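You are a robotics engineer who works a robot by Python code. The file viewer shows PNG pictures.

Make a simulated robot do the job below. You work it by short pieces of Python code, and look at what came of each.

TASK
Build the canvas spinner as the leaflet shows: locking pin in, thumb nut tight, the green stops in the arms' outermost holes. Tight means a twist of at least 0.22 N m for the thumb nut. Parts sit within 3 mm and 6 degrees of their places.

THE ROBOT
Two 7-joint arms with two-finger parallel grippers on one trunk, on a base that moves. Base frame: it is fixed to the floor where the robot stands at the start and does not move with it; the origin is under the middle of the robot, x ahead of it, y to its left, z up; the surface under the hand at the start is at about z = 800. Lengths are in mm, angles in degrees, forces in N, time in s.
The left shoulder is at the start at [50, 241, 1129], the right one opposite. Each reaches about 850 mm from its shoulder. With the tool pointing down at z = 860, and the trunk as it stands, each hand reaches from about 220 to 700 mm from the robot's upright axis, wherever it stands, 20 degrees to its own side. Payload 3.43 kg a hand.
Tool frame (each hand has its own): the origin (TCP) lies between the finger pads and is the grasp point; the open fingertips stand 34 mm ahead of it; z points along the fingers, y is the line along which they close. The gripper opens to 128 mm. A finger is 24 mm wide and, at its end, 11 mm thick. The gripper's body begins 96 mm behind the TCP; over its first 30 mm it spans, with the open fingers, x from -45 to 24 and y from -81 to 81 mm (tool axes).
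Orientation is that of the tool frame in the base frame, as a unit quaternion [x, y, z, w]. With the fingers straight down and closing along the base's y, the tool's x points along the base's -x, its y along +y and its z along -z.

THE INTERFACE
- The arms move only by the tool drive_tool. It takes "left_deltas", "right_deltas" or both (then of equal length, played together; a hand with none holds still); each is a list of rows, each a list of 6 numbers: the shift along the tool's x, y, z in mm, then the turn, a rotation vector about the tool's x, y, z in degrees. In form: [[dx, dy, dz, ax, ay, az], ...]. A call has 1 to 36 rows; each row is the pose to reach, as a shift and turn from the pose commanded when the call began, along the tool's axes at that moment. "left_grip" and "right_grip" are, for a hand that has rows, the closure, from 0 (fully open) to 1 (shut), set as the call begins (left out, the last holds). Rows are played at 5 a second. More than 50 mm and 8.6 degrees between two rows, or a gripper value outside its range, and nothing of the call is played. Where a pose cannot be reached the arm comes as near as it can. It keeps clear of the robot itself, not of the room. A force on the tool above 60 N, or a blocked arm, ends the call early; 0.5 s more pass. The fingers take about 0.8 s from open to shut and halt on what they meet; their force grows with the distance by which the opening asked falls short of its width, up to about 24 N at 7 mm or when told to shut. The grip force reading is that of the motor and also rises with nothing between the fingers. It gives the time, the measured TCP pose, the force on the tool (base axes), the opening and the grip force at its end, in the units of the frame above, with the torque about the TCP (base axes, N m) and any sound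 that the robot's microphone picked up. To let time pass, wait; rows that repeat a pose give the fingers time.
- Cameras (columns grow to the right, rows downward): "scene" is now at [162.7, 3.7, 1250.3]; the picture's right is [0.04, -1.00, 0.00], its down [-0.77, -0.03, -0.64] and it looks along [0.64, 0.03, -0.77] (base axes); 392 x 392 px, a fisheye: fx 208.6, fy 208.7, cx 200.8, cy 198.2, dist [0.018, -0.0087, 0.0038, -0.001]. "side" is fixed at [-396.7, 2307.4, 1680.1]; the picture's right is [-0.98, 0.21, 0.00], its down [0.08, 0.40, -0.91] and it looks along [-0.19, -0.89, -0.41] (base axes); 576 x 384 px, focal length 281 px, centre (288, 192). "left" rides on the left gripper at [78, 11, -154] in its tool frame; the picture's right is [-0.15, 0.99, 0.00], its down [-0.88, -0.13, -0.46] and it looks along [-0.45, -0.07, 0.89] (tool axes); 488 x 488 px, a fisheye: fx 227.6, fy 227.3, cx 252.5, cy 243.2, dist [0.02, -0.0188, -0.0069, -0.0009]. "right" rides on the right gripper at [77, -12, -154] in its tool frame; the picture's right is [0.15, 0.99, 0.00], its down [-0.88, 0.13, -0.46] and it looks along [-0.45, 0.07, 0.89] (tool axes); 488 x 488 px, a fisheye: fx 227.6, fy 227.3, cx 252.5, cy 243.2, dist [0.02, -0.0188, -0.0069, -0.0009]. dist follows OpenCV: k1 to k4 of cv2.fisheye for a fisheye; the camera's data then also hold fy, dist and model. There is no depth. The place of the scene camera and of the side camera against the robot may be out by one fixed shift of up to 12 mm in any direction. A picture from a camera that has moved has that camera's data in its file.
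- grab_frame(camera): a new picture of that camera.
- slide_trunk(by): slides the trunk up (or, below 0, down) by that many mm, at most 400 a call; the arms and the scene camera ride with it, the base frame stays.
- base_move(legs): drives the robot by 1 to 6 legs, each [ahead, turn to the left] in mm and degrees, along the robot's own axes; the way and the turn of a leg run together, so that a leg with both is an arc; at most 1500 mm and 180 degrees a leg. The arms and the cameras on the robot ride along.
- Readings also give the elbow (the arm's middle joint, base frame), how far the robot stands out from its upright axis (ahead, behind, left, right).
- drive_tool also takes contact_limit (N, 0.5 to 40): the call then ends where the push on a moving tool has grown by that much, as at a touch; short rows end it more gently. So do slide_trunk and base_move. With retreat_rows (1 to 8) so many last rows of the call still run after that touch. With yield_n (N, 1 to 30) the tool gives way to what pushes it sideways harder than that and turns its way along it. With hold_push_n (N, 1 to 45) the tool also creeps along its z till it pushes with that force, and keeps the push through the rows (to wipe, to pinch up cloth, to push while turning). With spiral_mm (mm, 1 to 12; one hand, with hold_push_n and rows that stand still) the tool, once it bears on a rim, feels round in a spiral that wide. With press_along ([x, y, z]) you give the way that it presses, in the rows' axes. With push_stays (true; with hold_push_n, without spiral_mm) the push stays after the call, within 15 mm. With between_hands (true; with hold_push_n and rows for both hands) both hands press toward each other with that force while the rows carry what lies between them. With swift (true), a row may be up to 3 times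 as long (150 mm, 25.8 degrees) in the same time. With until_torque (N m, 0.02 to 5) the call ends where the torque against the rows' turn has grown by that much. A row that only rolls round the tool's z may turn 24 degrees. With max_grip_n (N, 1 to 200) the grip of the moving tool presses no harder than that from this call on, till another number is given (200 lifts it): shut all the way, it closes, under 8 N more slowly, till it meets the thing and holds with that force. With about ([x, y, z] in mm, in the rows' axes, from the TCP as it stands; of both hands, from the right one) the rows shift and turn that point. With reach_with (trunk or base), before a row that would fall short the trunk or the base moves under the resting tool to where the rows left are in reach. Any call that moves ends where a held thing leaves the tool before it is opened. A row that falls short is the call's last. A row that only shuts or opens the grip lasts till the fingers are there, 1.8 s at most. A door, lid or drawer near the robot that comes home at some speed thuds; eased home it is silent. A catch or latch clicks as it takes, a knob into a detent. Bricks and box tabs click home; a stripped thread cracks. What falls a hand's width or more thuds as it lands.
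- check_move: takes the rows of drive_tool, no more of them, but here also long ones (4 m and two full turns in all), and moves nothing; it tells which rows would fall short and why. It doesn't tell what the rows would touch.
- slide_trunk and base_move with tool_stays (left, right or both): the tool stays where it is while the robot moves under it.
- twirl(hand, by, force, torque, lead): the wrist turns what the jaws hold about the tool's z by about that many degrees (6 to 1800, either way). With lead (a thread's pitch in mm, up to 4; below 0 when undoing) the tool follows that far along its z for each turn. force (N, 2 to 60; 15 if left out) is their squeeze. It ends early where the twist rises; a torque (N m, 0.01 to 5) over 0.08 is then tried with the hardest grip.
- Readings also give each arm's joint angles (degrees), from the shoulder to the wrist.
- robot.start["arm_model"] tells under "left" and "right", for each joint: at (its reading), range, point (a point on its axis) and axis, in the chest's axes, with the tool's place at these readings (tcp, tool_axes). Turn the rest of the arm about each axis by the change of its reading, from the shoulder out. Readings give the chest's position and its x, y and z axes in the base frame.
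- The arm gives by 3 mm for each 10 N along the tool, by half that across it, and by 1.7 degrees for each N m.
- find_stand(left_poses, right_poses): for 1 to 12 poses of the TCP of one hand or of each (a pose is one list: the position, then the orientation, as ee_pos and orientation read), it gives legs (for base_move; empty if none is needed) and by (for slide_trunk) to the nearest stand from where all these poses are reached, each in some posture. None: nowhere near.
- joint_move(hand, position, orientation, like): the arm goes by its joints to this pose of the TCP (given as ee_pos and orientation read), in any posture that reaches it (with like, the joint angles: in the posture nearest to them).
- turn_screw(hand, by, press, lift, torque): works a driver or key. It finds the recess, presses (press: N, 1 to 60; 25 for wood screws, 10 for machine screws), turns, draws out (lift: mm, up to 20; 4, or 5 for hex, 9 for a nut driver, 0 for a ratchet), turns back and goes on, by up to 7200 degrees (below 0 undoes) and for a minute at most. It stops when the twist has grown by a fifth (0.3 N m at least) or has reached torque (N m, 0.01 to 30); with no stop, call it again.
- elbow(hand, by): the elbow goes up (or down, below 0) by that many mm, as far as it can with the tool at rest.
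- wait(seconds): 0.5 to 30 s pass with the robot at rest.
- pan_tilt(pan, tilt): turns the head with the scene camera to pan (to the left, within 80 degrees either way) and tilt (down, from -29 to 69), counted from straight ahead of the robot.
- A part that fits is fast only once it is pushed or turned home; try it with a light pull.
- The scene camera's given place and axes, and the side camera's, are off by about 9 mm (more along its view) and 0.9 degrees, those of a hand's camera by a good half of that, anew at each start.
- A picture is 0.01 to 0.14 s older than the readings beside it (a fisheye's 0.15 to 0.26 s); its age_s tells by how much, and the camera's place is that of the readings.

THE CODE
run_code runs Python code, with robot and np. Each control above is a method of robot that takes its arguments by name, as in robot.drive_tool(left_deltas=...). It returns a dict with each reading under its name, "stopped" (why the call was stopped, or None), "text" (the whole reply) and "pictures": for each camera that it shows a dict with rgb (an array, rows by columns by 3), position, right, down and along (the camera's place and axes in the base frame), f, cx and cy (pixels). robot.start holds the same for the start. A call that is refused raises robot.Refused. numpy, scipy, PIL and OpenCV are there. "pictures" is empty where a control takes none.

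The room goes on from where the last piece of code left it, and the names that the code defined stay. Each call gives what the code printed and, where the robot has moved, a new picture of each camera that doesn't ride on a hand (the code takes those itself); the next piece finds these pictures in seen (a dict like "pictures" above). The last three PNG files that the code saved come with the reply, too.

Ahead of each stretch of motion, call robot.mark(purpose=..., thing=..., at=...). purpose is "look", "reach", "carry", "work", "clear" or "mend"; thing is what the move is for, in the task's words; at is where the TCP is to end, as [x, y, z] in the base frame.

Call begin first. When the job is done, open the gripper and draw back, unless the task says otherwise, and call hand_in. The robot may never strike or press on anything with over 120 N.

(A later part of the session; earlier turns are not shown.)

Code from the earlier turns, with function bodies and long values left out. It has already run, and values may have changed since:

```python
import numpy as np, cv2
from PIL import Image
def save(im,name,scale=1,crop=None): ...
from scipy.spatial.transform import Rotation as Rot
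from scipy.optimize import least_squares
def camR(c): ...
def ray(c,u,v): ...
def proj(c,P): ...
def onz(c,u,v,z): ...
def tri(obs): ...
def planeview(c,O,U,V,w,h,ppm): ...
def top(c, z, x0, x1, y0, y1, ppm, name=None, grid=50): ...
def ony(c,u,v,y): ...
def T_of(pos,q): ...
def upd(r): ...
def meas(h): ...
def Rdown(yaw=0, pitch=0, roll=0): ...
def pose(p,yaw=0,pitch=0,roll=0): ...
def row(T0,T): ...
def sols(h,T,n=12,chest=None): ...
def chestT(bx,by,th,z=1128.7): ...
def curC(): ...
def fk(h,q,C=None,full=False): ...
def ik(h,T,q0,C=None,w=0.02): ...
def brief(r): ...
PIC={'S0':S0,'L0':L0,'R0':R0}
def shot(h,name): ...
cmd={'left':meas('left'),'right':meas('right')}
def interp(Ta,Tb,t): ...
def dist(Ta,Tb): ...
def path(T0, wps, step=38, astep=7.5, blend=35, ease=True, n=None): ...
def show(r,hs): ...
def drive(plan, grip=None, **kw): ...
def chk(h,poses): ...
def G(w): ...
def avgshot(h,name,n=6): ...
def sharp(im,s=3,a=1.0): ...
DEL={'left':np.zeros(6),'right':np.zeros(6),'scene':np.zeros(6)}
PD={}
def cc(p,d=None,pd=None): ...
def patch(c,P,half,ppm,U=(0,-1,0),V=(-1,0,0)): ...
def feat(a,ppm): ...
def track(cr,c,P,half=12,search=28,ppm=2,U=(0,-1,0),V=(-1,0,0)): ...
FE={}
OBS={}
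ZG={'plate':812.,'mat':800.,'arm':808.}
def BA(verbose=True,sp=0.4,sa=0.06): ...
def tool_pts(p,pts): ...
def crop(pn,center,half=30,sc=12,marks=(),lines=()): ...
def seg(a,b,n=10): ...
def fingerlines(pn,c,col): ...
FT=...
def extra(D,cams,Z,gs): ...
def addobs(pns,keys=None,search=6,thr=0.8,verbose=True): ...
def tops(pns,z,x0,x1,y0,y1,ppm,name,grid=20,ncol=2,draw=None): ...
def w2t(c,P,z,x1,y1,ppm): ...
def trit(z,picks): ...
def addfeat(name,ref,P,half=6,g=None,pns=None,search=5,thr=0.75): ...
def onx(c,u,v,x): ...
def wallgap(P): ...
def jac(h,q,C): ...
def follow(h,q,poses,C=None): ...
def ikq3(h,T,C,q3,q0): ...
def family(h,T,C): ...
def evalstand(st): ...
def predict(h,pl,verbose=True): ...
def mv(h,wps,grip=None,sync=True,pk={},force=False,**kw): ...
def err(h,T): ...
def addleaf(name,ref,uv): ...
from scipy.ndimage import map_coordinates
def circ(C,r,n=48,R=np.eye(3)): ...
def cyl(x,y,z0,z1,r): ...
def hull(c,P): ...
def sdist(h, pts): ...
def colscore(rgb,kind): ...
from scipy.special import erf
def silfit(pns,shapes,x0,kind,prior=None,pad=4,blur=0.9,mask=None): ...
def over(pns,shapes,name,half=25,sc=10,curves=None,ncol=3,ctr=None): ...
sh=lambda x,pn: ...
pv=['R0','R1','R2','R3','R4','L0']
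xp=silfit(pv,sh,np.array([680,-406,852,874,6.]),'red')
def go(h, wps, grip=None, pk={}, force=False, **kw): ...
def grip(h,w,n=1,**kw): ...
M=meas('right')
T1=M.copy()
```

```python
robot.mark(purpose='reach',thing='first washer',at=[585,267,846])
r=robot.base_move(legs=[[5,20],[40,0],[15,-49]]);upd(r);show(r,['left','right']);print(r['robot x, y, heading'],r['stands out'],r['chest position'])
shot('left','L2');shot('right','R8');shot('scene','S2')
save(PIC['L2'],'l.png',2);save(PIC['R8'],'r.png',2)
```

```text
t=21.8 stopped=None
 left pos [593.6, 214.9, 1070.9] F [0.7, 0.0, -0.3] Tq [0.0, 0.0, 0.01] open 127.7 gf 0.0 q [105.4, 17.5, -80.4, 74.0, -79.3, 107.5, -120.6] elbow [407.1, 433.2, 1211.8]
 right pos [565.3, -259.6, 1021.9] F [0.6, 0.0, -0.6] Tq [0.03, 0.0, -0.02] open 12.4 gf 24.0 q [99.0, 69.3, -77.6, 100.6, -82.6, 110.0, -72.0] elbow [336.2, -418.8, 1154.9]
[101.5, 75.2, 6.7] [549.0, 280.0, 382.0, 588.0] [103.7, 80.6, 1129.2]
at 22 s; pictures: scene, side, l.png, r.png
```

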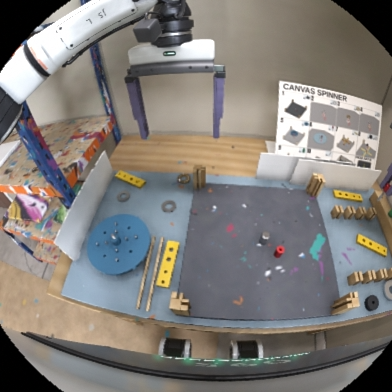

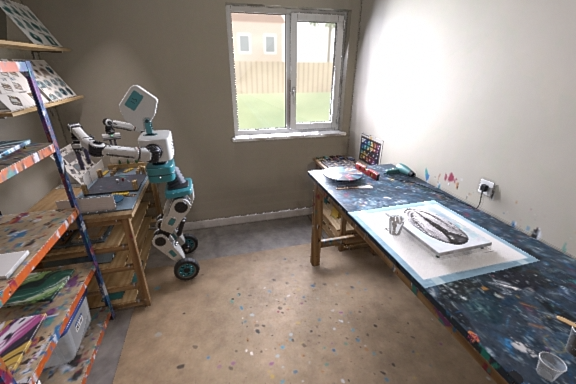

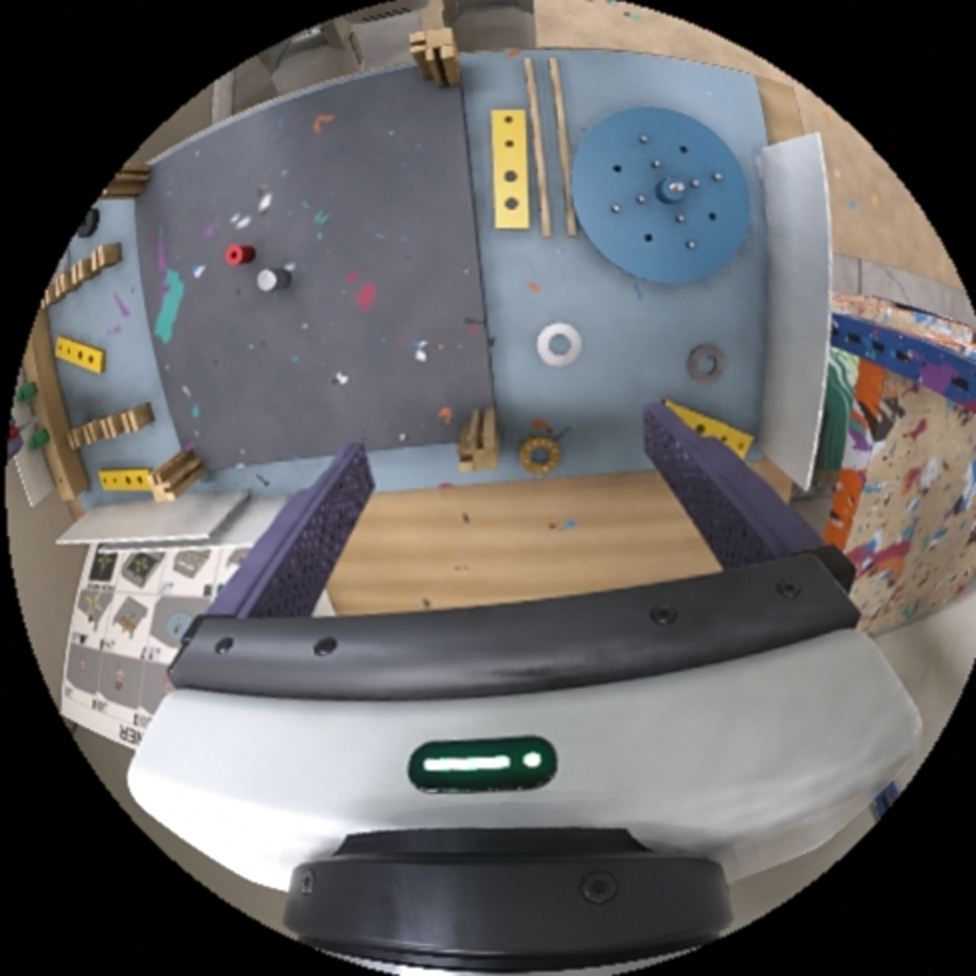

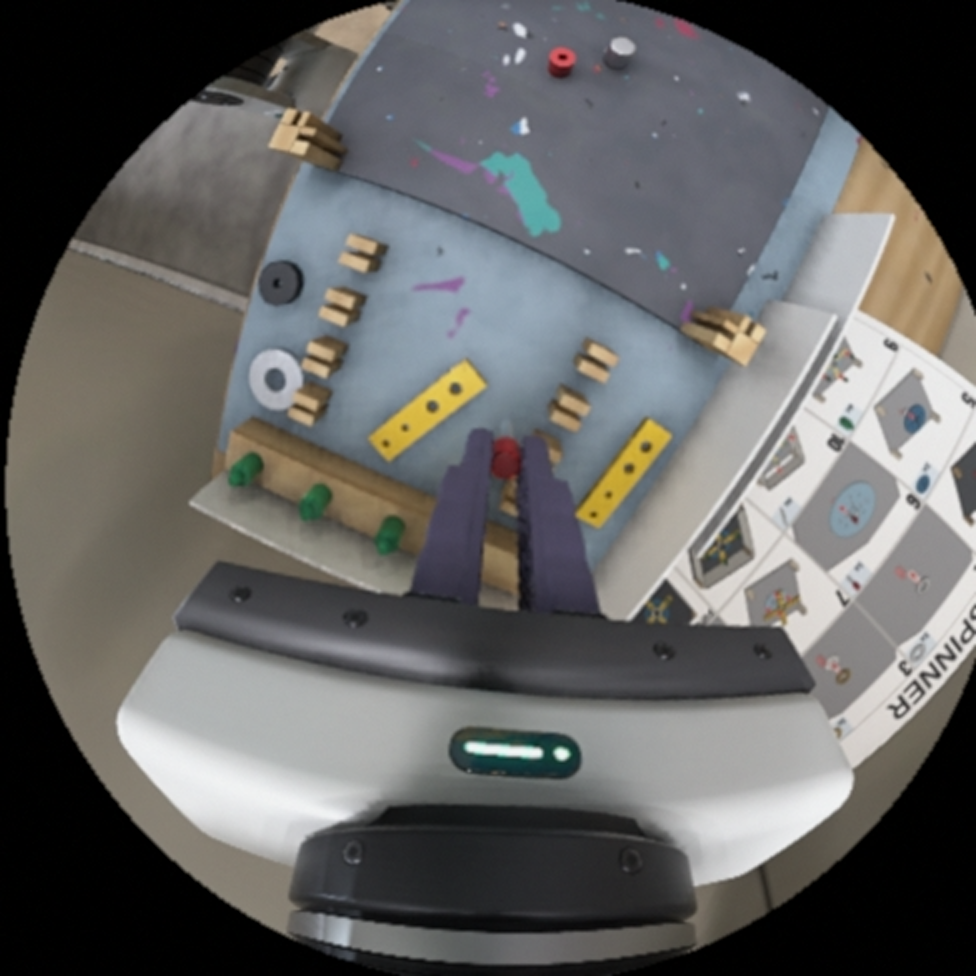

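```python
import time
t0=time.time()
addobs(['R7','R8','L2','S2'],[k for k in FE if k[0] in 'pmah'],5,0.85,False)
BA();print(time.time()-t0)
def edgefit(pns,curves,x0,prior=None,w=2.5,iters=3,vis=None,verbose=True,sign=None):
    # curves(x,pn) -> list of Nx3 polylines; aligns them with the strongest colour edges nearby
    x=np.array(x0,float);x0=x.copy()
    ims={pn:cv2.GaussianBlur(PIC[pn]['rgb'].astype(np.float32),(0,0),0.5) for pn in pns};cs={pn:cc(pn) for pn in pns}
    for it in range(iters):
        D=[]
        for pn in pns:
            for ci,P in enumerate(curves(x,pn)):
                u=proj(cs[pn],P);t=np.gradient(u,axis=0);t/=np.linalg.norm(t,axis=1)[:,None]+1e-9;nr=np.c_[-t[:,1],t[:,0]]
                ss=np.arange(-w-1,w+1.01,0.25);Q=u[:,None,:]+ss[None,:,None]*nr[:,None,:]
                I=np.stack([map_coordinates(ims[pn][...,k],[Q[...,1],Q[...,0]],order=3,mode='nearest',prefilter=False) for k in range(3)],-1)
                g=np.linalg.norm(I[:,4:]-I[:,:-4],axis=-1);s2=ss[2:-2]
                j=np.clip(g.argmax(1),1,g.shape[1]-2);i=np.arange(len(u));a,b,c_=g[i,j-1],g[i,j],g[i,j+1]
                ok=(b>=a)&(b>=c_)&(b>5);off=s2[j]+0.25*0.5*(a-c_)/np.minimum(a-2*b+c_,-1e-6)
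                if vis: ok&=vis(pn,u,ci)
                D.append((pn,ci,ok,u+off[:,None]*nr,nr,np.minimum(b/20,1)))
        def f(x):
            r=[];cv={pn:curves(x,pn) for pn in pns}
            for pn,ci,ok,tg,nr,wt in D: r.append((((proj(cs[pn],cv[pn][ci])-tg)*nr).sum(1)*wt)[ok]/0.25)
            if prior is not None: r.append((x-x0)/prior)
            return np.concatenate(r)
        s=least_squares(f,x,loss='cauchy',f_scale=1.5);x=s.x;w=max(1.5,w*0.7)
    if verbose: print('fit',x,'n',len(s.fun),'med res %.2f px'%(np.median(np.abs(s.fun))*.25))
    return x
ring=lambda x,pn:[circ(x[:3],x[3]),circ(x[:3],x[4])]
zm=ZG['mat']
w1=edgefit(['L2','L1','R7'],ring,[585,267,zm+2,20,10.5]);w2=edgefit(['L2','L1','L0'],ring,[599,412,zm+2,20,10.5])
over(['L2','L1','R7'],None,'t1.png',18,12,lambda pn:ring(w1,pn))
cg=edgefit(['L2','S2'],ring,[694,250,zm+3,20,10.5]);over(['L2','S2','R7'],None,'t2.png',18,12,lambda pn:ring(cg,pn))
sp=trit(860,[('L0',503,18.2),('L1',502.5,19.5),('R0',502.5,17),('R1',503.7,18.2)])[0];print(sp)
over(['L0','R1','L2','R7','R8','S2'],lambda pn:[cyl(sp[0],sp[1],ZG['plate'],sp[2],10)],'t3.png',16,14,lambda pn:[circ(sp,10)])
```

```text
left [-0.73  2.19 -2.19 -0.07  0.19 -0.3 ] +- [0.39 0.43 0.65 0.08 0.06 0.06]
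right [  2.67   0.54 -10.09   0.3   -0.67  -0.16] +- [0.35 0.38 0.56 0.06 0.05 0.05]
scene [-13.67  -0.09  -4.14   0.36  -1.28   0.28] +- [0.79 0.9  0.85 0.1  0.09 0.08]
arm 821.75 +- 0.71
mat 811.55 +- 0.73
plate 829.41 +- 0.7
L0 43 rms 0.12 max 0.28 (a2) [ 0.05 -0.43 -0.16  0.02  0.01  0.02]
L1 32 rms 0.15 max 0.28 (p16) [-0.43 -0.23 -0.07  0.06 -0.05  0.05]
L2 43 rms 0.15 max 0.50 (a13) [ 1.26  0.5  -0.07 -0.07  0.09 -0.08]
R0 39 rms 0.20 max 0.69 (p18) [ 0.4   0.19  0.38 -0.04  0.02  0.03]
R1 52 rms 0.16 max 0.32 (a15) [ 0.08 -0.16 -1.28  0.05 -0.    0.01]
R2 18 rms 0.18 max 0.47 (a0) [ 0.48 -0.58 -0.67  0.09  0.07 -0.01]
R3 11 rms 0.12 max 0.27 (l11) [-0.06 -0.12  0.21  0.02  0.    0.  ]
R4 14 rms 0.17 max 0.47 (a0) [ 0.29 -0.13  0.46 -0.   -0.01  0.09]
R7 30 rms 0.11 max 0.23 (p3) [-1.69  0.75  0.94 -0.14 -0.17 -0.05]
R8 23 rms 0.18 max 0.38 (m4) [ 0.43  0.31 -0.58 -0.01  0.1  -0.07]
S0 37 rms 0.15 max 0.47 (p11) [ 0.16  0.48 -1.36 -0.09 -0.04  0.03]
S1 28 rms 0.17 max 0.42 (a9) [ 0.41 -1.05  1.76  0.13  0.05  0.01]
S2 44 rms 0.14 max 0.56 (m4) [-0.67  0.47 -0.22 -0.03 -0.04 -0.03]
9.342926263809204
fit [583.73 267.09 812.44  20.48   9.33] n 282 med res 0.30 px
fit [599.05 412.63 812.77  20.77   8.48] n 286 med res 0.15 px
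fit [692.17 249.14 819.94  19.47  10.05] n 169 med res 0.31 px
[503.33  18.1  858.41]
at 22 s; pictures: t1.png, t2.png, t3.png
```

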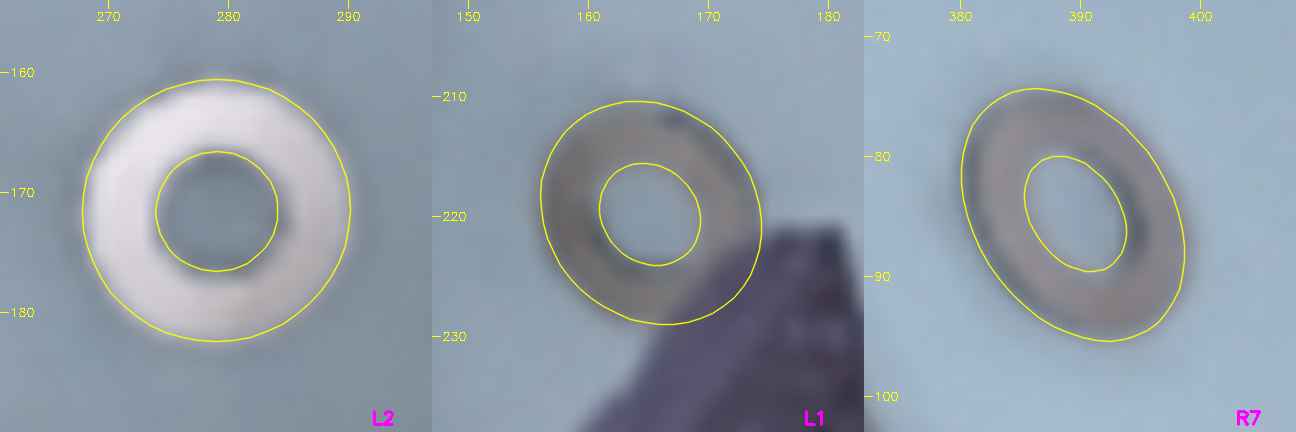

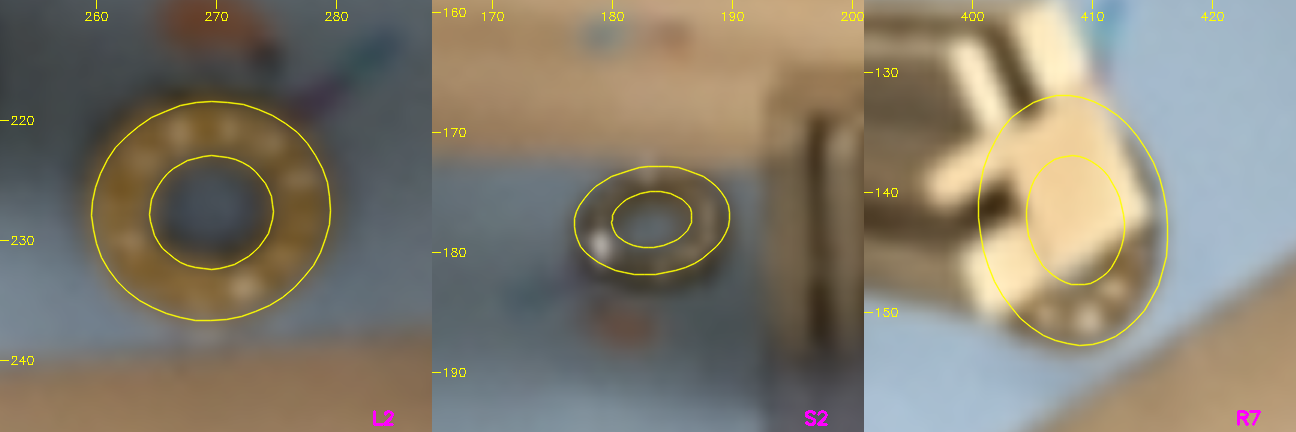

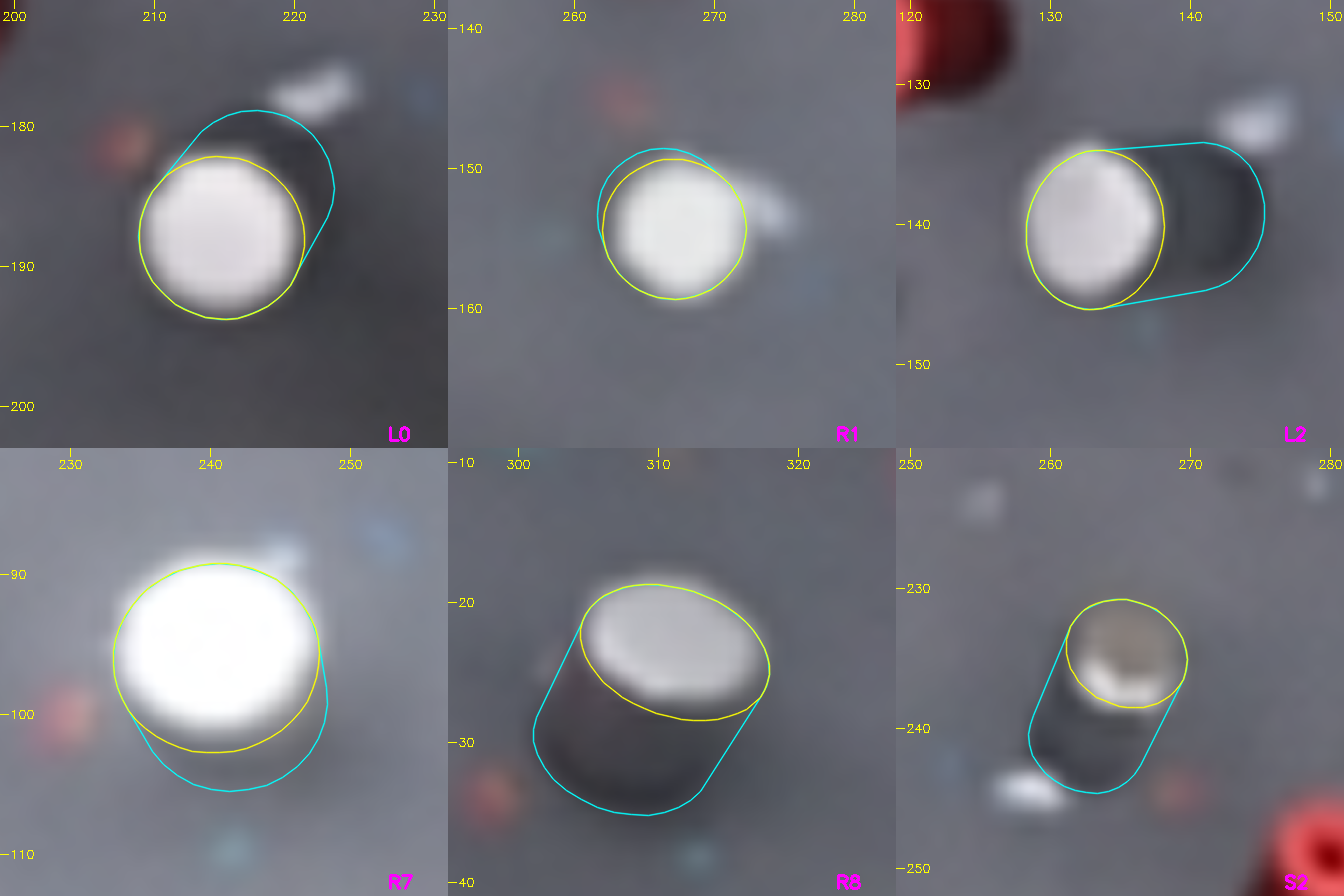

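```python
def camT(p):
    T=np.eye(4);T[:3,:3]=Rot.from_matrix(camR(p)).as_matrix();T[:3,3]=p['position'];return T
for pn in PIC:
    p=PIC[pn]
    if 'T' in p:
        X=np.linalg.inv(p['T'])@camT(p);print(pn,X[:3,3],Rot.from_matrix(X[:3,:3]).as_rotvec(degrees=True),p['age_s'])
def locate(pn,keys=None,search=6,verbose=True,sp=1.5,sa=0.2):
    keys=keys or [k for k in FE if not FE[k].get('dead') and k[0] in 'pma']
    PD[pn]=np.zeros(6)
    for k in [k for k in OBS if k[1]==pn and FE[k[0]]['ref']!=pn]: del OBS[k]
    addobs([pn],keys,search,0.86,False)
    ob=[(k,uv) for (k,p),uv in OBS.items() if p==pn]
    if not ob: print(pn,'no features');return
    P=np.array([FE[k]['P'] for k,_ in ob]);uv=np.array([u for _,u in ob])
    f=lambda d:np.r_[((proj(cc(PIC[pn],None,d),P)-uv)/0.25).ravel(),d/np.array([sp]*3+[sa]*3)]
    s=least_squares(f,np.zeros(6),loss='cauchy',f_scale=3);PD[pn]=s.x
    e=np.linalg.norm(s.fun[:-6].reshape(-1,2),axis=1)*.25
    for (k,_),ee in zip(ob,e):
        if ee>1.2: del OBS[(k,pn)]
    c0=cc(PIC[pn],None,np.zeros(6));c1=cc(pn)
    Pq=tool_pts(PIC[pn],[[0,0,34]])[0] if 'T' in PIC[pn] else P.mean(0)
    sh_=(camT(c1)@np.linalg.inv(camT(c0))@np.r_[Pq,1])[:3]-Pq
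    if verbose: print(pn,'n',len(ob),'med %.2f max %.2f'%(np.median(e),e.max()),'delta',s.x,'true-read at tip',sh_)
    return sh_
shot('left','L2b');shot('right','R8b')
for a in['L2','L2b','R8','R8b','R7']: print(PIC[a]['position']);locate(a)
```

```text
L0 [  75.1    12.31 -154.68] [-19.98 -23.26  96.34] 0.182
R0 [  77.98  -11.06 -154.  ] [-22.35 -19.27  79.85] 0.192
L1 [  76.78   12.48 -153.55] [-19.94 -23.11  96.4 ] 0.198
R1 [  77.56  -11.   -153.44] [-22.27 -19.22  79.99] 0.175
R2 [  76.34  -11.9  -153.18] [-22.41 -19.19  79.98] 0.186
R3 [  77.76  -11.99 -153.95] [-22.31 -19.35  79.91] 0.196
R4 [  76.9   -10.35 -154.23] [-22.24 -19.39  79.81] 0.187
R5 [  78.04  -10.1  -153.93] [-22.34 -19.3   79.73] 0.183
R6 [  77.78  -11.86 -154.22] [-22.28 -19.27  79.85] 0.198
R7 [  78.5    -9.83 -153.74] [-22.51 -19.33  79.84] 0.189
L2 [  78.38   13.3  -153.22] [-20.12 -23.18  96.55] 0.173
R8 [  79.16  -11.18 -152.34] [-22.54 -19.32  79.95] 0.184
[ 514.2  219.5 1224.1]
L2 n 37 med 0.10 max 0.30 delta [ 1.62  0.47 -0.05 -0.06  0.07 -0.11] true-read at tip [0.68 1.82 0.35]
[ 514.2  219.5 1224.1]
L2b n 38 med 0.09 max 0.31 delta [ 1.58  0.49 -0.1  -0.07  0.08 -0.11] true-read at tip [0.68 1.8  0.41]
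[ 527.  -190.2 1174.6]
R8 n 22 med 0.10 max 0.40 delta [ 1.02  0.53 -0.8  -0.    0.04 -0.14] true-read at tip [1.03 0.46 0.95]
[ 527.  -190.2 1174.6]
R8b n 22 med 0.10 max 0.40 delta [ 1.04  0.56 -0.78  0.    0.04 -0.14] true-read at tip [1.05 0.45 0.94]
[ 565.9    1.  1175.9]
R7 n 32 med 0.10 max 0.20 delta [-1.63  1.11  1.3  -0.08 -0.19 -0.05] true-read at tip [ 0.34 -2.97 -0.54]
at 22 s; pictures: none, as the robot has not moved
```

```python
for k in [k for k in OBS if k[1] in('R7','L2b','R8b')]: del OBS[k]
def extra(D,cams,Z,gs): return np.zeros(1)
Xn={}
def meanT(Ts):
    T=np.eye(4);T[:3,3]=np.mean([t[:3,3] for t in Ts],0);T[:3,:3]=Rot.from_matrix([t[:3,:3] for t in Ts]).mean().as_matrix();return T
Xn['right']=meanT([np.linalg.inv(PIC[p]['T'])@camT(PIC[p]) for p in['R0','R1','R2','R3','R4','R5','R6','R7','R8']])
Xn['left']=meanT([np.linalg.inv(PIC[p]['T'])@camT(PIC[p]) for p in['L0','L1','L2']])
Xn['left'][:3,3]=0.4*Xn['left'][:3,3]+0.6*Xn['right'][:3,3]*[1,-1,1]
def toolcam(h,X):
    c=dict(PIC['R1' if h=='right' else 'L1']);c['position']=X[:3,3];c['right'],c['down'],c['along']=X[:3,:3].T;return c
def dT(d):
    T=np.eye(4);T[:3,3]=d[:3];T[:3,:3]=cv2.Rodrigues(np.radians(d[3:]))[0];return T
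def extra(D,cams,Z,gs):
    r=[]
    for pn,pt,uv in FT:
        h=PIC[pn]['cam'];r.append((proj(toolcam(h,Xn[h]@dT(D[cams.index(h)])),np.array(pt,float))-uv)/0.8)
    return np.concatenate(r)
BA(sp=0.8,sa=0.08)
print(extra(np.array(list(DEL.values())),list(DEL),0,0)*.8)
XT={h:Xn[h]@dT(DEL[h]) for h in Xn};print(XT)
def trueT(pn): return camT(cc(pn))@np.linalg.inv(XT[PIC[pn]['cam']])
for pn in['L0','L1','L2','R0','R1','R2','R3','R4','R8']:
    print(pn,trueT(pn)[:3,3]-PIC[pn]['T'][:3,3],Rot.from_matrix(trueT(pn)[:3,:3]@PIC[pn]['T'][:3,:3].T).as_rotvec(degrees=True))
```

```text
left [-0.3   2.08 -1.01 -0.09  0.17 -0.26] +- [0.46 0.48 0.83 0.09 0.07 0.08]
right [ 2.62  0.   -9.5   0.3  -0.69 -0.12] +- [0.44 0.47 0.75 0.07 0.07 0.07]
scene [-13.8    0.25  -3.02   0.36  -1.22   0.33] +- [1.22 1.29 1.3  0.12 0.12 0.11]
arm 820.8 +- 0.98
mat 810.62 +- 1.0
plate 828.43 +- 0.96
L0 43 rms 0.12 max 0.28 (a2) [-0.26 -0.77 -0.39  0.   -0.01  0.03]
L1 32 rms 0.14 max 0.26 (p16) [-1.21 -0.3  -0.11  0.06 -0.05  0.05]
L2 37 rms 0.13 max 0.32 (a0) [ 1.12  0.59 -0.12 -0.04  0.06 -0.1 ]
R0 39 rms 0.19 max 0.67 (p18) [ 0.66  0.37  0.68 -0.04  0.01  0.04]
R1 52 rms 0.14 max 0.27 (a15) [-0.02 -0.12 -1.15  0.02 -0.01  0.01]
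R2 18 rms 0.16 max 0.40 (a0) [ 0.52 -1.12 -0.98  0.04  0.04 -0.04]
R3 11 rms 0.11 max 0.24 (l11) [-0.34 -0.33  0.29  0.03 -0.    0.  ]
R4 14 rms 0.17 max 0.45 (a0) [ 0.47  0.17  0.91 -0.01 -0.05  0.09]
R8 22 rms 0.16 max 0.40 (a0) [ 0.77  0.66 -0.51 -0.02  0.06 -0.1 ]
S0 37 rms 0.15 max 0.49 (p11) [ 0.09  0.66 -1.68 -0.08 -0.07  0.04]
S1 28 rms 0.15 max 0.44 (a9) [ 0.48 -1.46  1.99  0.09  0.05  0.02]
S2 44 rms 0.14 max 0.52 (m4) [-0.9   0.74 -0.32  0.   -0.04 -0.04]
[ 0.08 -0.61 -0.26  1.28 -0.66 -1.02 -1.26  0.76  0.42 -0.1   0.67  0.31 -0.27 -0.09 -0.48  0.45]
{'right': array([[   0.14,   -0.88,   -0.45,   82.45],
       [   0.99,    0.13,    0.05,   -9.07],
       [   0.01,   -0.45,    0.89, -162.12],
       [   0.  ,    0.  ,    0.  ,    1.  ]]), 'left': array([[  -0.14,   -0.88,   -0.45,   76.03],
       [   0.99,   -0.13,   -0.06,   11.19],
       [  -0.  ,   -0.46,    0.89, -155.58],
       [   0.  ,    0.  ,    0.  ,    1.  ]])}
L0 [1.45 0.3  1.  ] [-0.08 -0.03  0.03]
L1 [-0.01 -0.55 -0.41] [-0.1   0.11 -0.03]
L2 [-0.42  2.87 -0.02] [ 0.1  -0.09  0.01]
R0 [ 0.39  0.79 -0.07] [ 0.03 -0.02  0.  ]
R1 [-0.46 -0.62  0.56] [-0.08  0.11 -0.11]
R2 [-0.14 -0.25 -0.39] [0.11 0.11 0.05]
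R3 [ 0.04 -1.55 -0.22] [-0.04  0.02 -0.07]
R4 [ 0.8  -1.38 -0.18] [-0.02  0.16 -0.06]
R8 [ 0.76  1.14 -0.36] [-0.07 -0.18  0.05]
at 22 s; pictures: none, as the robot has not moved
```

```python
def look(h,name,keys=None,loc=True,n=2):
    time.sleep(0.35);p=avgshot(h,name,n)
    p['T0']=p['T'].copy()
    if loc: locate(name,keys)
    p['T']=trueT(name);TRUE[h]=p['T'].copy()
    print(' true',p['T'][:3,3],'ypr',ypr(p['T']),'read',p['T0'][:3,3]);return p
def ypr(T):
    e=Rot.from_matrix(T[:3,:3]@Rdown().T).as_euler('ZYX',degrees=True);return np.array([e[0],-e[1],e[2]])
TRUE={}
def got(h,wps,grip=None,pk={},**kw):
    # like go, but rows are taken from the pose found in the last picture
    cmd[h]=TRUE[h].copy();r=mv(h,wps,grip,False,pk,**kw)
    if r: TRUE[h]=wps[-1].copy() if not r['stopped'] else meas(h)
    return r
zm=ZG['mat'];w1=edgefit(['L2','L1'],ring,[584,267,zm+3,20,10.3],prior=np.array([9,9,.1,.1,.1]))
robot.mark(purpose='reach',thing='first washer',at=[w1[0],w1[1],zm+35])
r=go('left',[pose([w1[0],w1[1],zm+34+22],20)],grip=56)
look('left','L3');save(PIC['L3'],'l.png',2)
w1b=edgefit(['L3'],ring,w1,prior=np.array([9,9,.1,.5,.5]))
over(['L3'],None,'t1.png',40,11,lambda pn:ring(w1b,pn))
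```

```text
fit [584.38 267.13 813.6   19.96  10.11] n 191 med res 0.16 px
 pred left end q [  87.   30.  -90.   89.  -93.   88. -107.] elbow [ 387.  494. 1113.] min margin 9 max err 0.2 min wall gap 990 rows 7
t=23.6 stopped=None
 left pos [582.4, 267.8, 865.6] F [0.1, -0.2, -0.1] Tq [0.02, -0.01, -0.01] open 56.6 gf 0.1 q [89.3, 30.1, -93.8, 89.4, -90.5, 86.2, -107.5] elbow [386.7, 495.6, 1123.7]
 left joints allow a turn about the tool's z of: [60.0, -280.0]
L3 n 10 med 0.15 max 0.42 delta [-0.47  0.65 -1.02  0.17 -0.17  0.  ] true-read at tip [-0.23 -1.14  0.98]
 true [583.28 267.29 866.34] ypr [19.58 -0.29  0.23] read [582.4 267.8 865.6]
fit [585.1  267.03 813.6   19.77  10.48] n 103 med res 0.10 px
at 24 s; pictures: scene, side, l.png, t1.png
```

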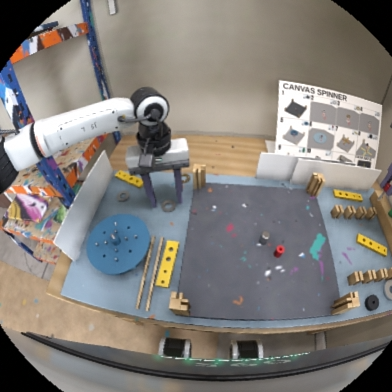

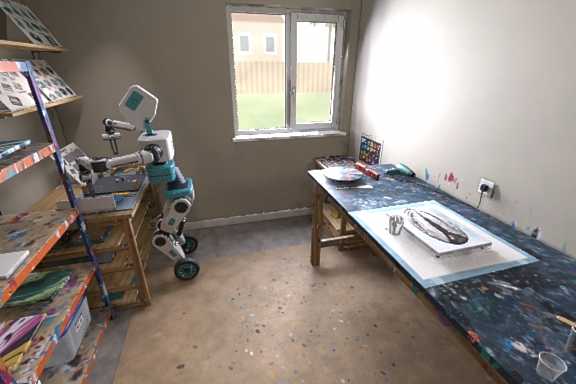

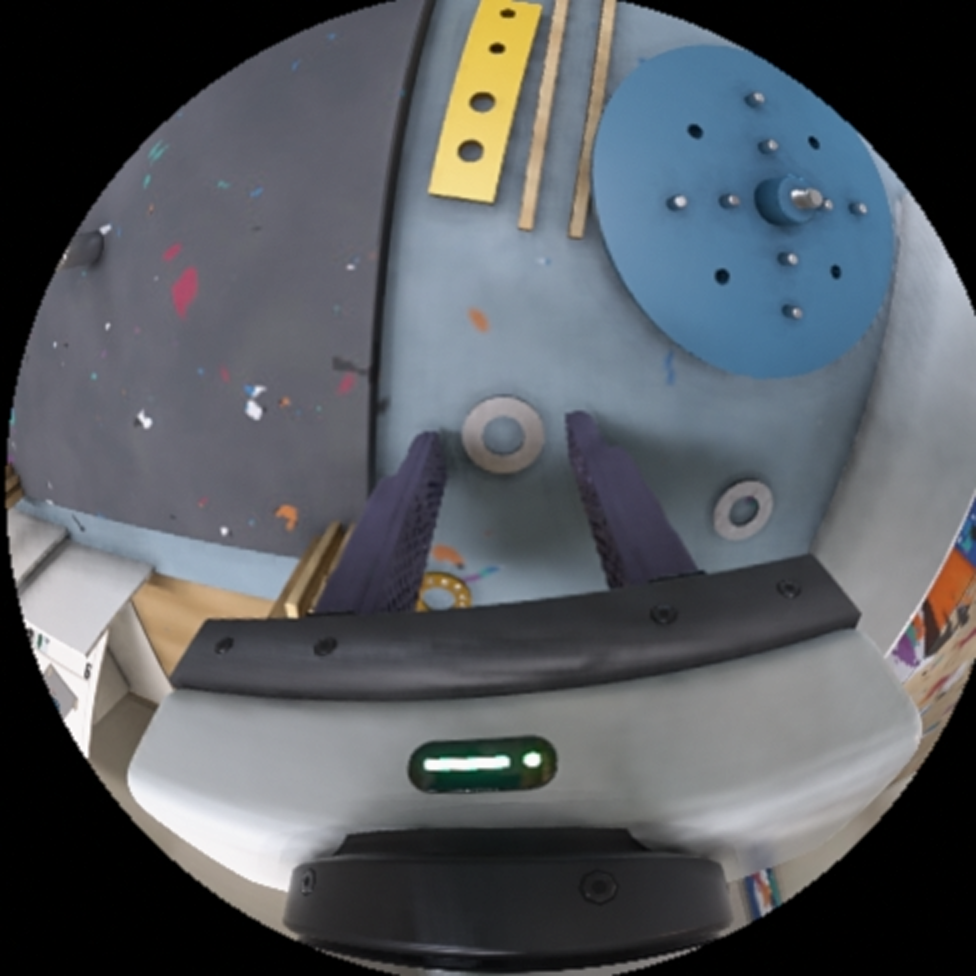

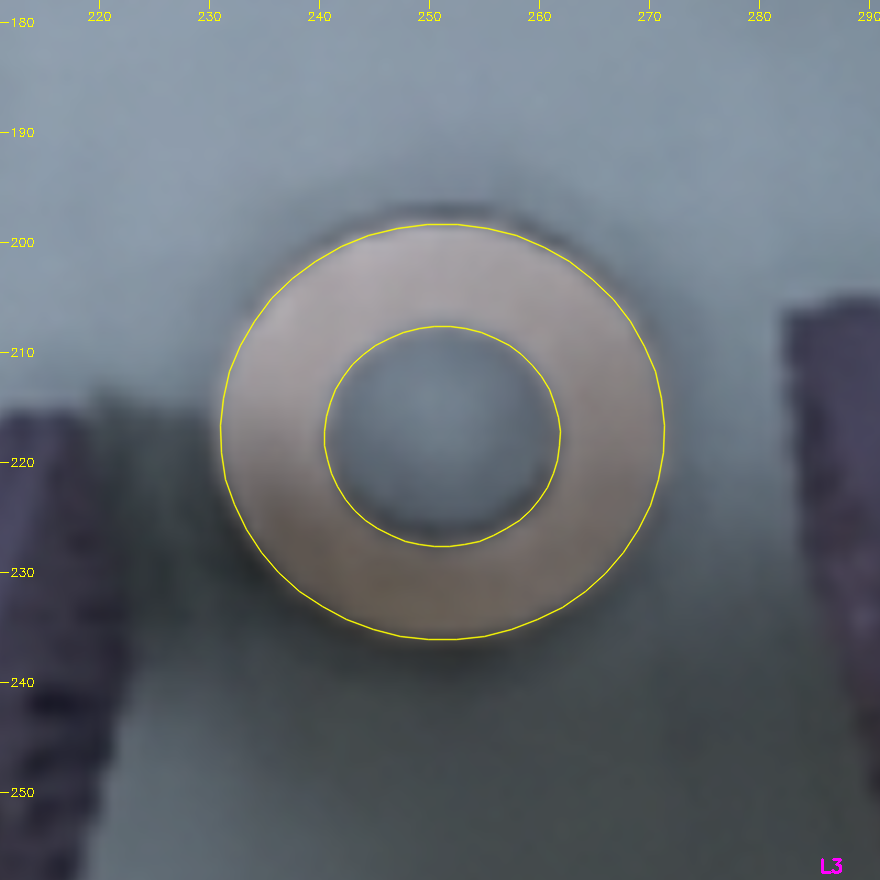

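```python
def touchdown(h,T,zs,lim=3,**kw):
    # rows at the heights zs, with the xy and turn of T; from the pose found in the last picture
    cmd[h]=TRUE[h].copy();pl=[]
    for z in zs:
        A=T.copy();A[2,3]=z;pl.append(A)
    return drive({h:pl},contact_limit=lim,**kw)
T=pose([585.0,267.0,0],20)
z0=zm+34
r=touchdown('left',T,[z0+15,z0+8,z0+4,z0+2.5,z0+1.5,z0+0.7,z0,z0-.7,z0-1.4,z0-2.1,z0-2.8,z0-3.5],2.5)
look('left','L4');save(PIC['L4'],'l.png',6,(180,160,330,290))
```

```text
[left off target by 4.5 mm 0.4 deg]
t=25.7 stopped=stopped in row 7 (left hand): the force on the tool changed by as much as was asked; the commanded pose now lies on the row's line, as far along as the tool got
 left pos [585.0, 268.0, 845.5] F [0.2, -0.1, -0.1] Tq [0.01, 0.01, 0.02] open 56.6 gf 0.0 q [87.4, 30.0, -94.5, 88.8, -92.3, 83.8, -107.3] elbow [385.6, 492.8, 1112.8]
 left joints allow a turn about the tool's z of: [60.0, -280.0]
 stopped in row 7 (left hand): the force on the tool changed by as much as was asked; the commanded pose now lies on the row's line, as far along as the tool got
L4 n 9 med 0.15 max 0.32 delta [-0.18  0.44  0.06  0.12 -0.18  0.07] true-read at tip [ 0.2  -0.78 -0.  ]
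 true [585.81 267.35 846.35] ypr [20.05  0.19 -0.31] read [585.  268.  845.5]
at 26 s; pictures: scene, side, l.png
```

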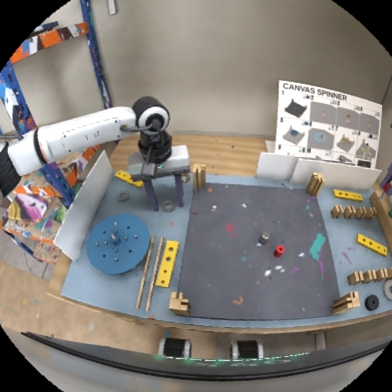

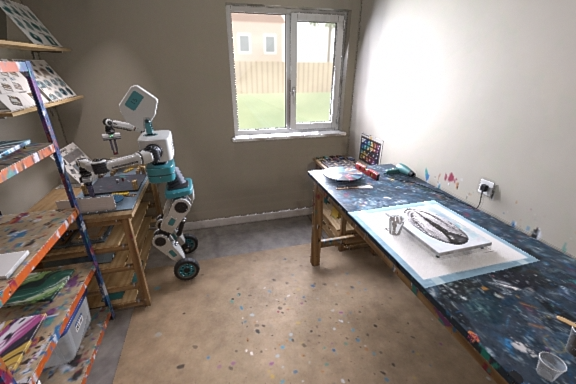

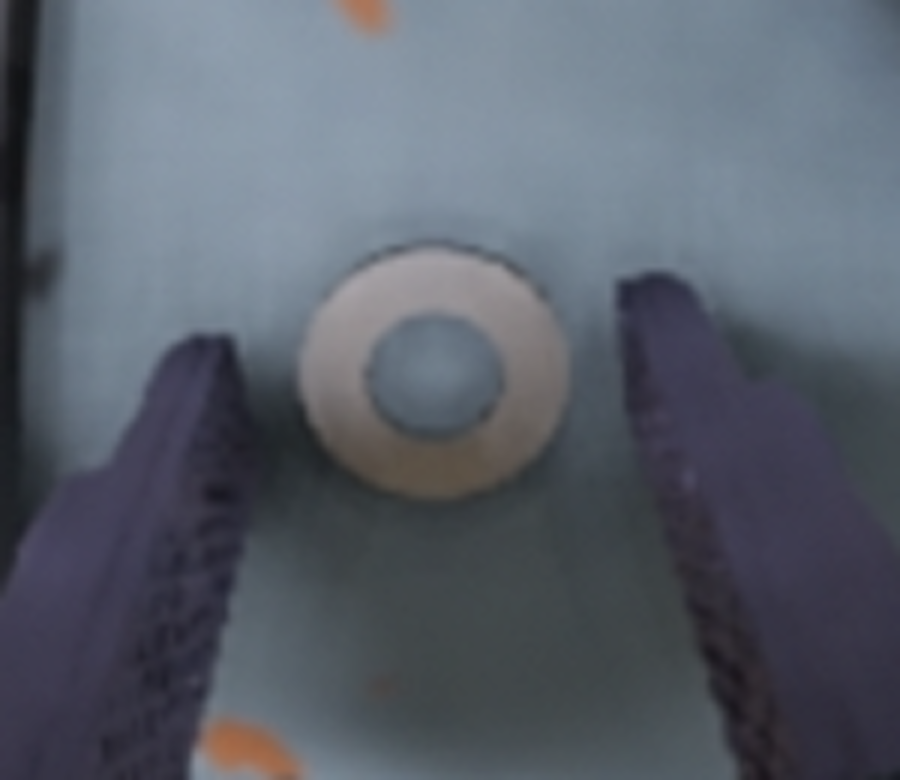

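```python
ZT={'left':846.2}   # TCP height (picture frame) at which the tips meet the mat
r=grip('left',0)
look('left','L5')
sp=edgefit(['L0','L1','L2','R1','R8'],lambda x,pn:[circ(x[:3],x[3])],[503.3,18.1,859,9.])
if 35<r['left_opening']<41:
    robot.mark(purpose='carry',thing='first washer',at=[sp[0],sp[1],ZT['left']+18])
    A=TRUE['left'].copy();A[2,3]+=75
    r=got('left',[A,pose([sp[0]+8,sp[1]+25,sp[2]+34+30],20),pose([sp[0],sp[1],sp[2]+34+8],20)],pk=dict(blend=30))
    look('left','L6');save(PIC['L6'],'l.png',2)
    over(['L5','L6'],None,'t1.png',40,9,lambda pn:[circ(sp[:3],sp[3])] if pn=='L6' else ring(w1b,pn))
```

```text
t=26.7 stopped=None
 left pos [585.0, 268.1, 845.5] F [-0.6, 0.4, 0.1] Tq [0.0, -0.03, 0.0] open 38.7 gf 23.8 q [87.4, 30.0, -94.5, 88.8, -92.3, 83.8, -107.3] elbow [385.6, 492.8, 1112.8]
 left joints allow a turn about the tool's z of: [60.0, -280.0]
L5 n 9 med 0.16 max 0.33 delta [-0.08  0.41 -0.15  0.1  -0.2   0.07] true-read at tip [ 0.13 -0.76  0.19]
 true [585.8  267.51 846.44] ypr [20.06  0.21 -0.32] read [585.  268.1 845.5]
fit [502.34  18.48 859.02   8.99] n 243 med res 0.13 px
 pred left end q [ 93.  -5. -92.  83. -87.  89. -79.] elbow [ 437.  312. 1143.] min margin 18 max err 0.2 min wall gap 860 rows 10
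 [left off target by 99.0 mm 0.4 deg]
t=28.7 stopped=stopped in row 8 (left hand): the held thing left the tool; the commanded pose is now the measured one
 left pos [532.0, 110.6, 922.0] F [0.0, 0.7, -0.3] Tq [-0.06, 0.0, 0.0] open 0.0 gf 18.8 q [94.0, 9.8, -89.4, 90.1, -86.4, 91.3, -85.9] elbow [427.7, 395.5, 1149.1]
 left joints allow a turn about the tool's z of: [80.0, -260.0]
 stopped in row 8 (left hand): the held thing left the tool; the commanded pose is now the measured one
L6 n 28 med 0.14 max 0.35 delta [-4.28  0.94 -0.12 -0.23  0.63 -0.04] true-read at tip [ 1.91 -1.69  0.85]
 true [533.46 109.62 922.85] ypr [20.6   0.68  0.45] read [532.  110.6 922. ]
at 29 s; pictures: scene, side, l.png, t1.png
```

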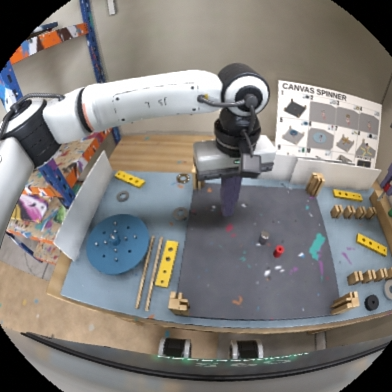

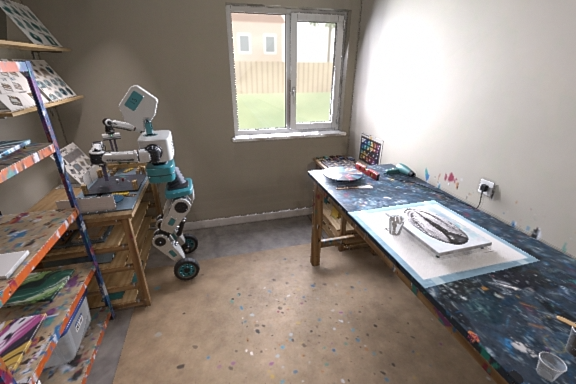

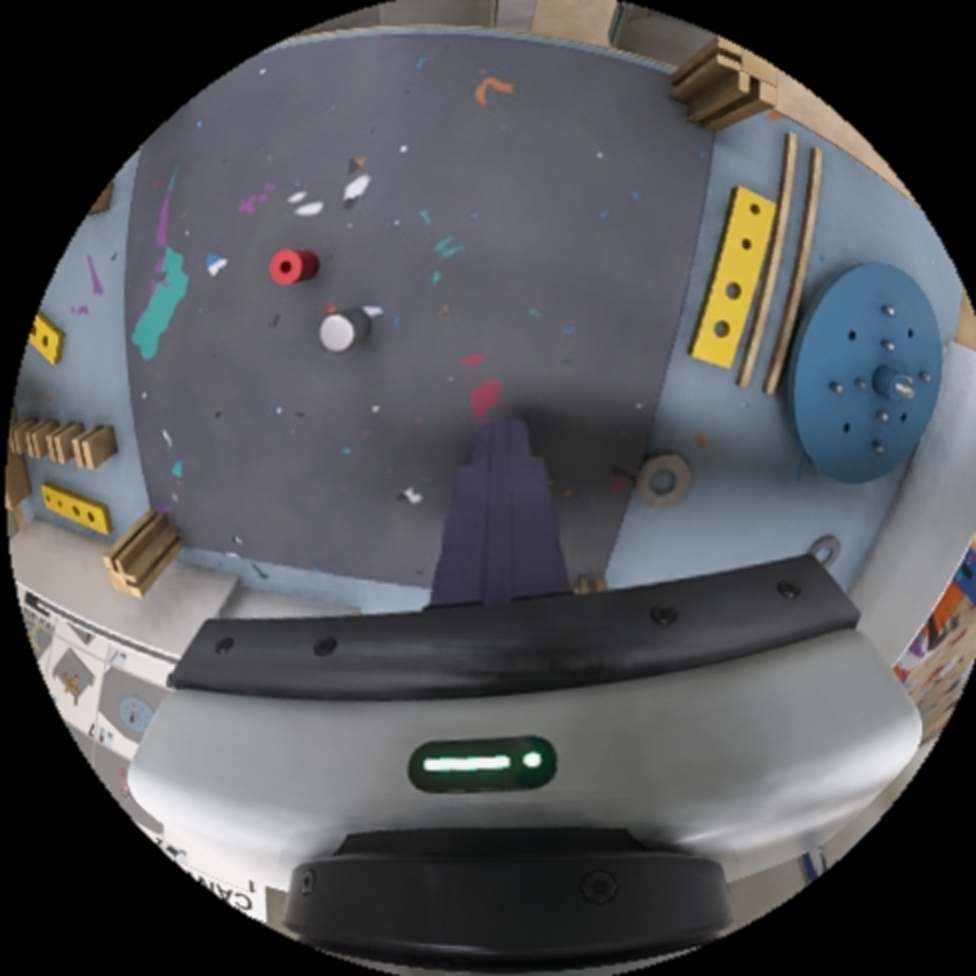

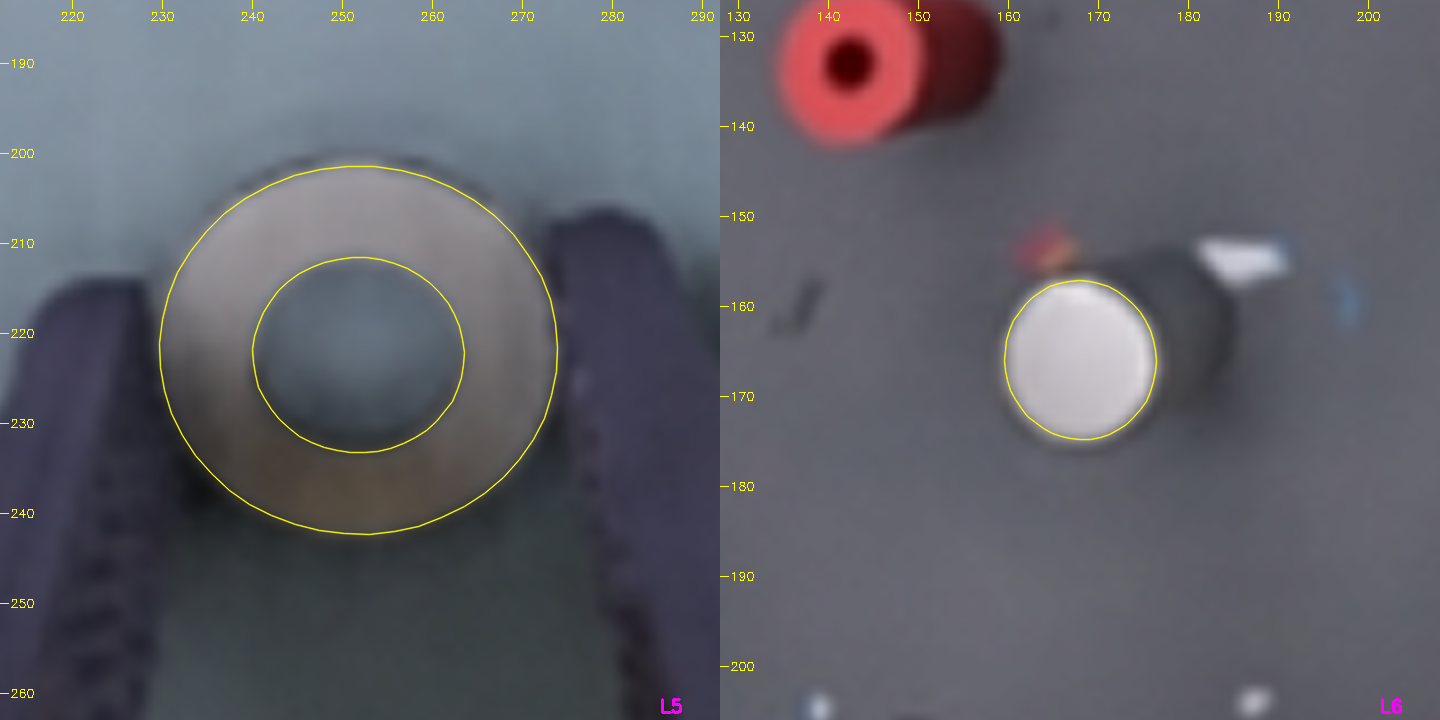

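```python
time.sleep(1)
look('left','L7');avgshot('scene','S3',3);locate('S3')
print(r['text'])
tops(['L7','S3','L3','L2'],zm+3,520,620,170,270,5,'t1.png',ncol=2,grid=10)
c=cc('L7');Image.fromarray(np.hstack([crop('L7',(331,240),25,14),crop('S3',(181,214),14,25)])).save('t2.png')
```

```text
L7 n 28 med 0.13 max 0.37 delta [-4.28  0.95 -0.12 -0.23  0.63 -0.04] true-read at tip [ 1.91 -1.68  0.85]
 true [533.46 109.62 922.85] ypr [20.6   0.68  0.45] read [532.  110.6 922. ]
S3 n 38 med 0.11 max 0.35 delta [ 2.85  0.95 -0.43  0.04 -0.1   0.14] true-read at tip [-0.61 -1.91 -0.63]
time: 28.7
left_ee_pos: [532.0, 110.6, 922.0]
left_orientation: [-0.176, 0.984, 0.0, 0.003]
left_ft_force: [0.0, 0.7, -0.3]
left_torque: [-0.06, 0.0, 0.0]
left_opening: 0.0
left_gripper_force: 18.8
left_joint angles: [94.0, 9.8, -89.4, 90.1, -86.4, 91.3, -85.9]
left_elbow: [427.7, 395.5, 1149.1]
right_ee_pos: [565.8, -256.4, 1021.3]
right_orientation: [0.564, 0.826, -0.002, 0.0]
right_ft_force: [-0.7, -0.7, 0.1]
right_torque: [-0.03, -0.02, -0.01]
right_opening: 12.4
right_gripper_force: 23.4
right_joint angles: [99.1, 69.2, -77.5, 100.5, -82.5, 110.2, -72.0]
right_elbow: [339.3, -424.0, 1155.2]
left joints allow a turn about the tool's z of: [80.0, -260.0]
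trunk travel left (down, up): [-299.0, 102.0]
robot x, y, heading: [101.5, 75.5, 6.7]
stands out: [491.0, 280.0, 327.0, 587.0]
chest position: [102.4, 80.4, 1127.2]
chest axes: [[0.9937, 0.1125, -0.0001], [-0.1125, 0.9937, -0.0011], [0.0, 0.0011, 1.0]]
head pan, tilt: [2.3, 50.2]
stopped in row 8 (left hand): the held thing left the tool; the commanded pose is now the measured one
at 29 s; pictures: t1.png, t2.png
```

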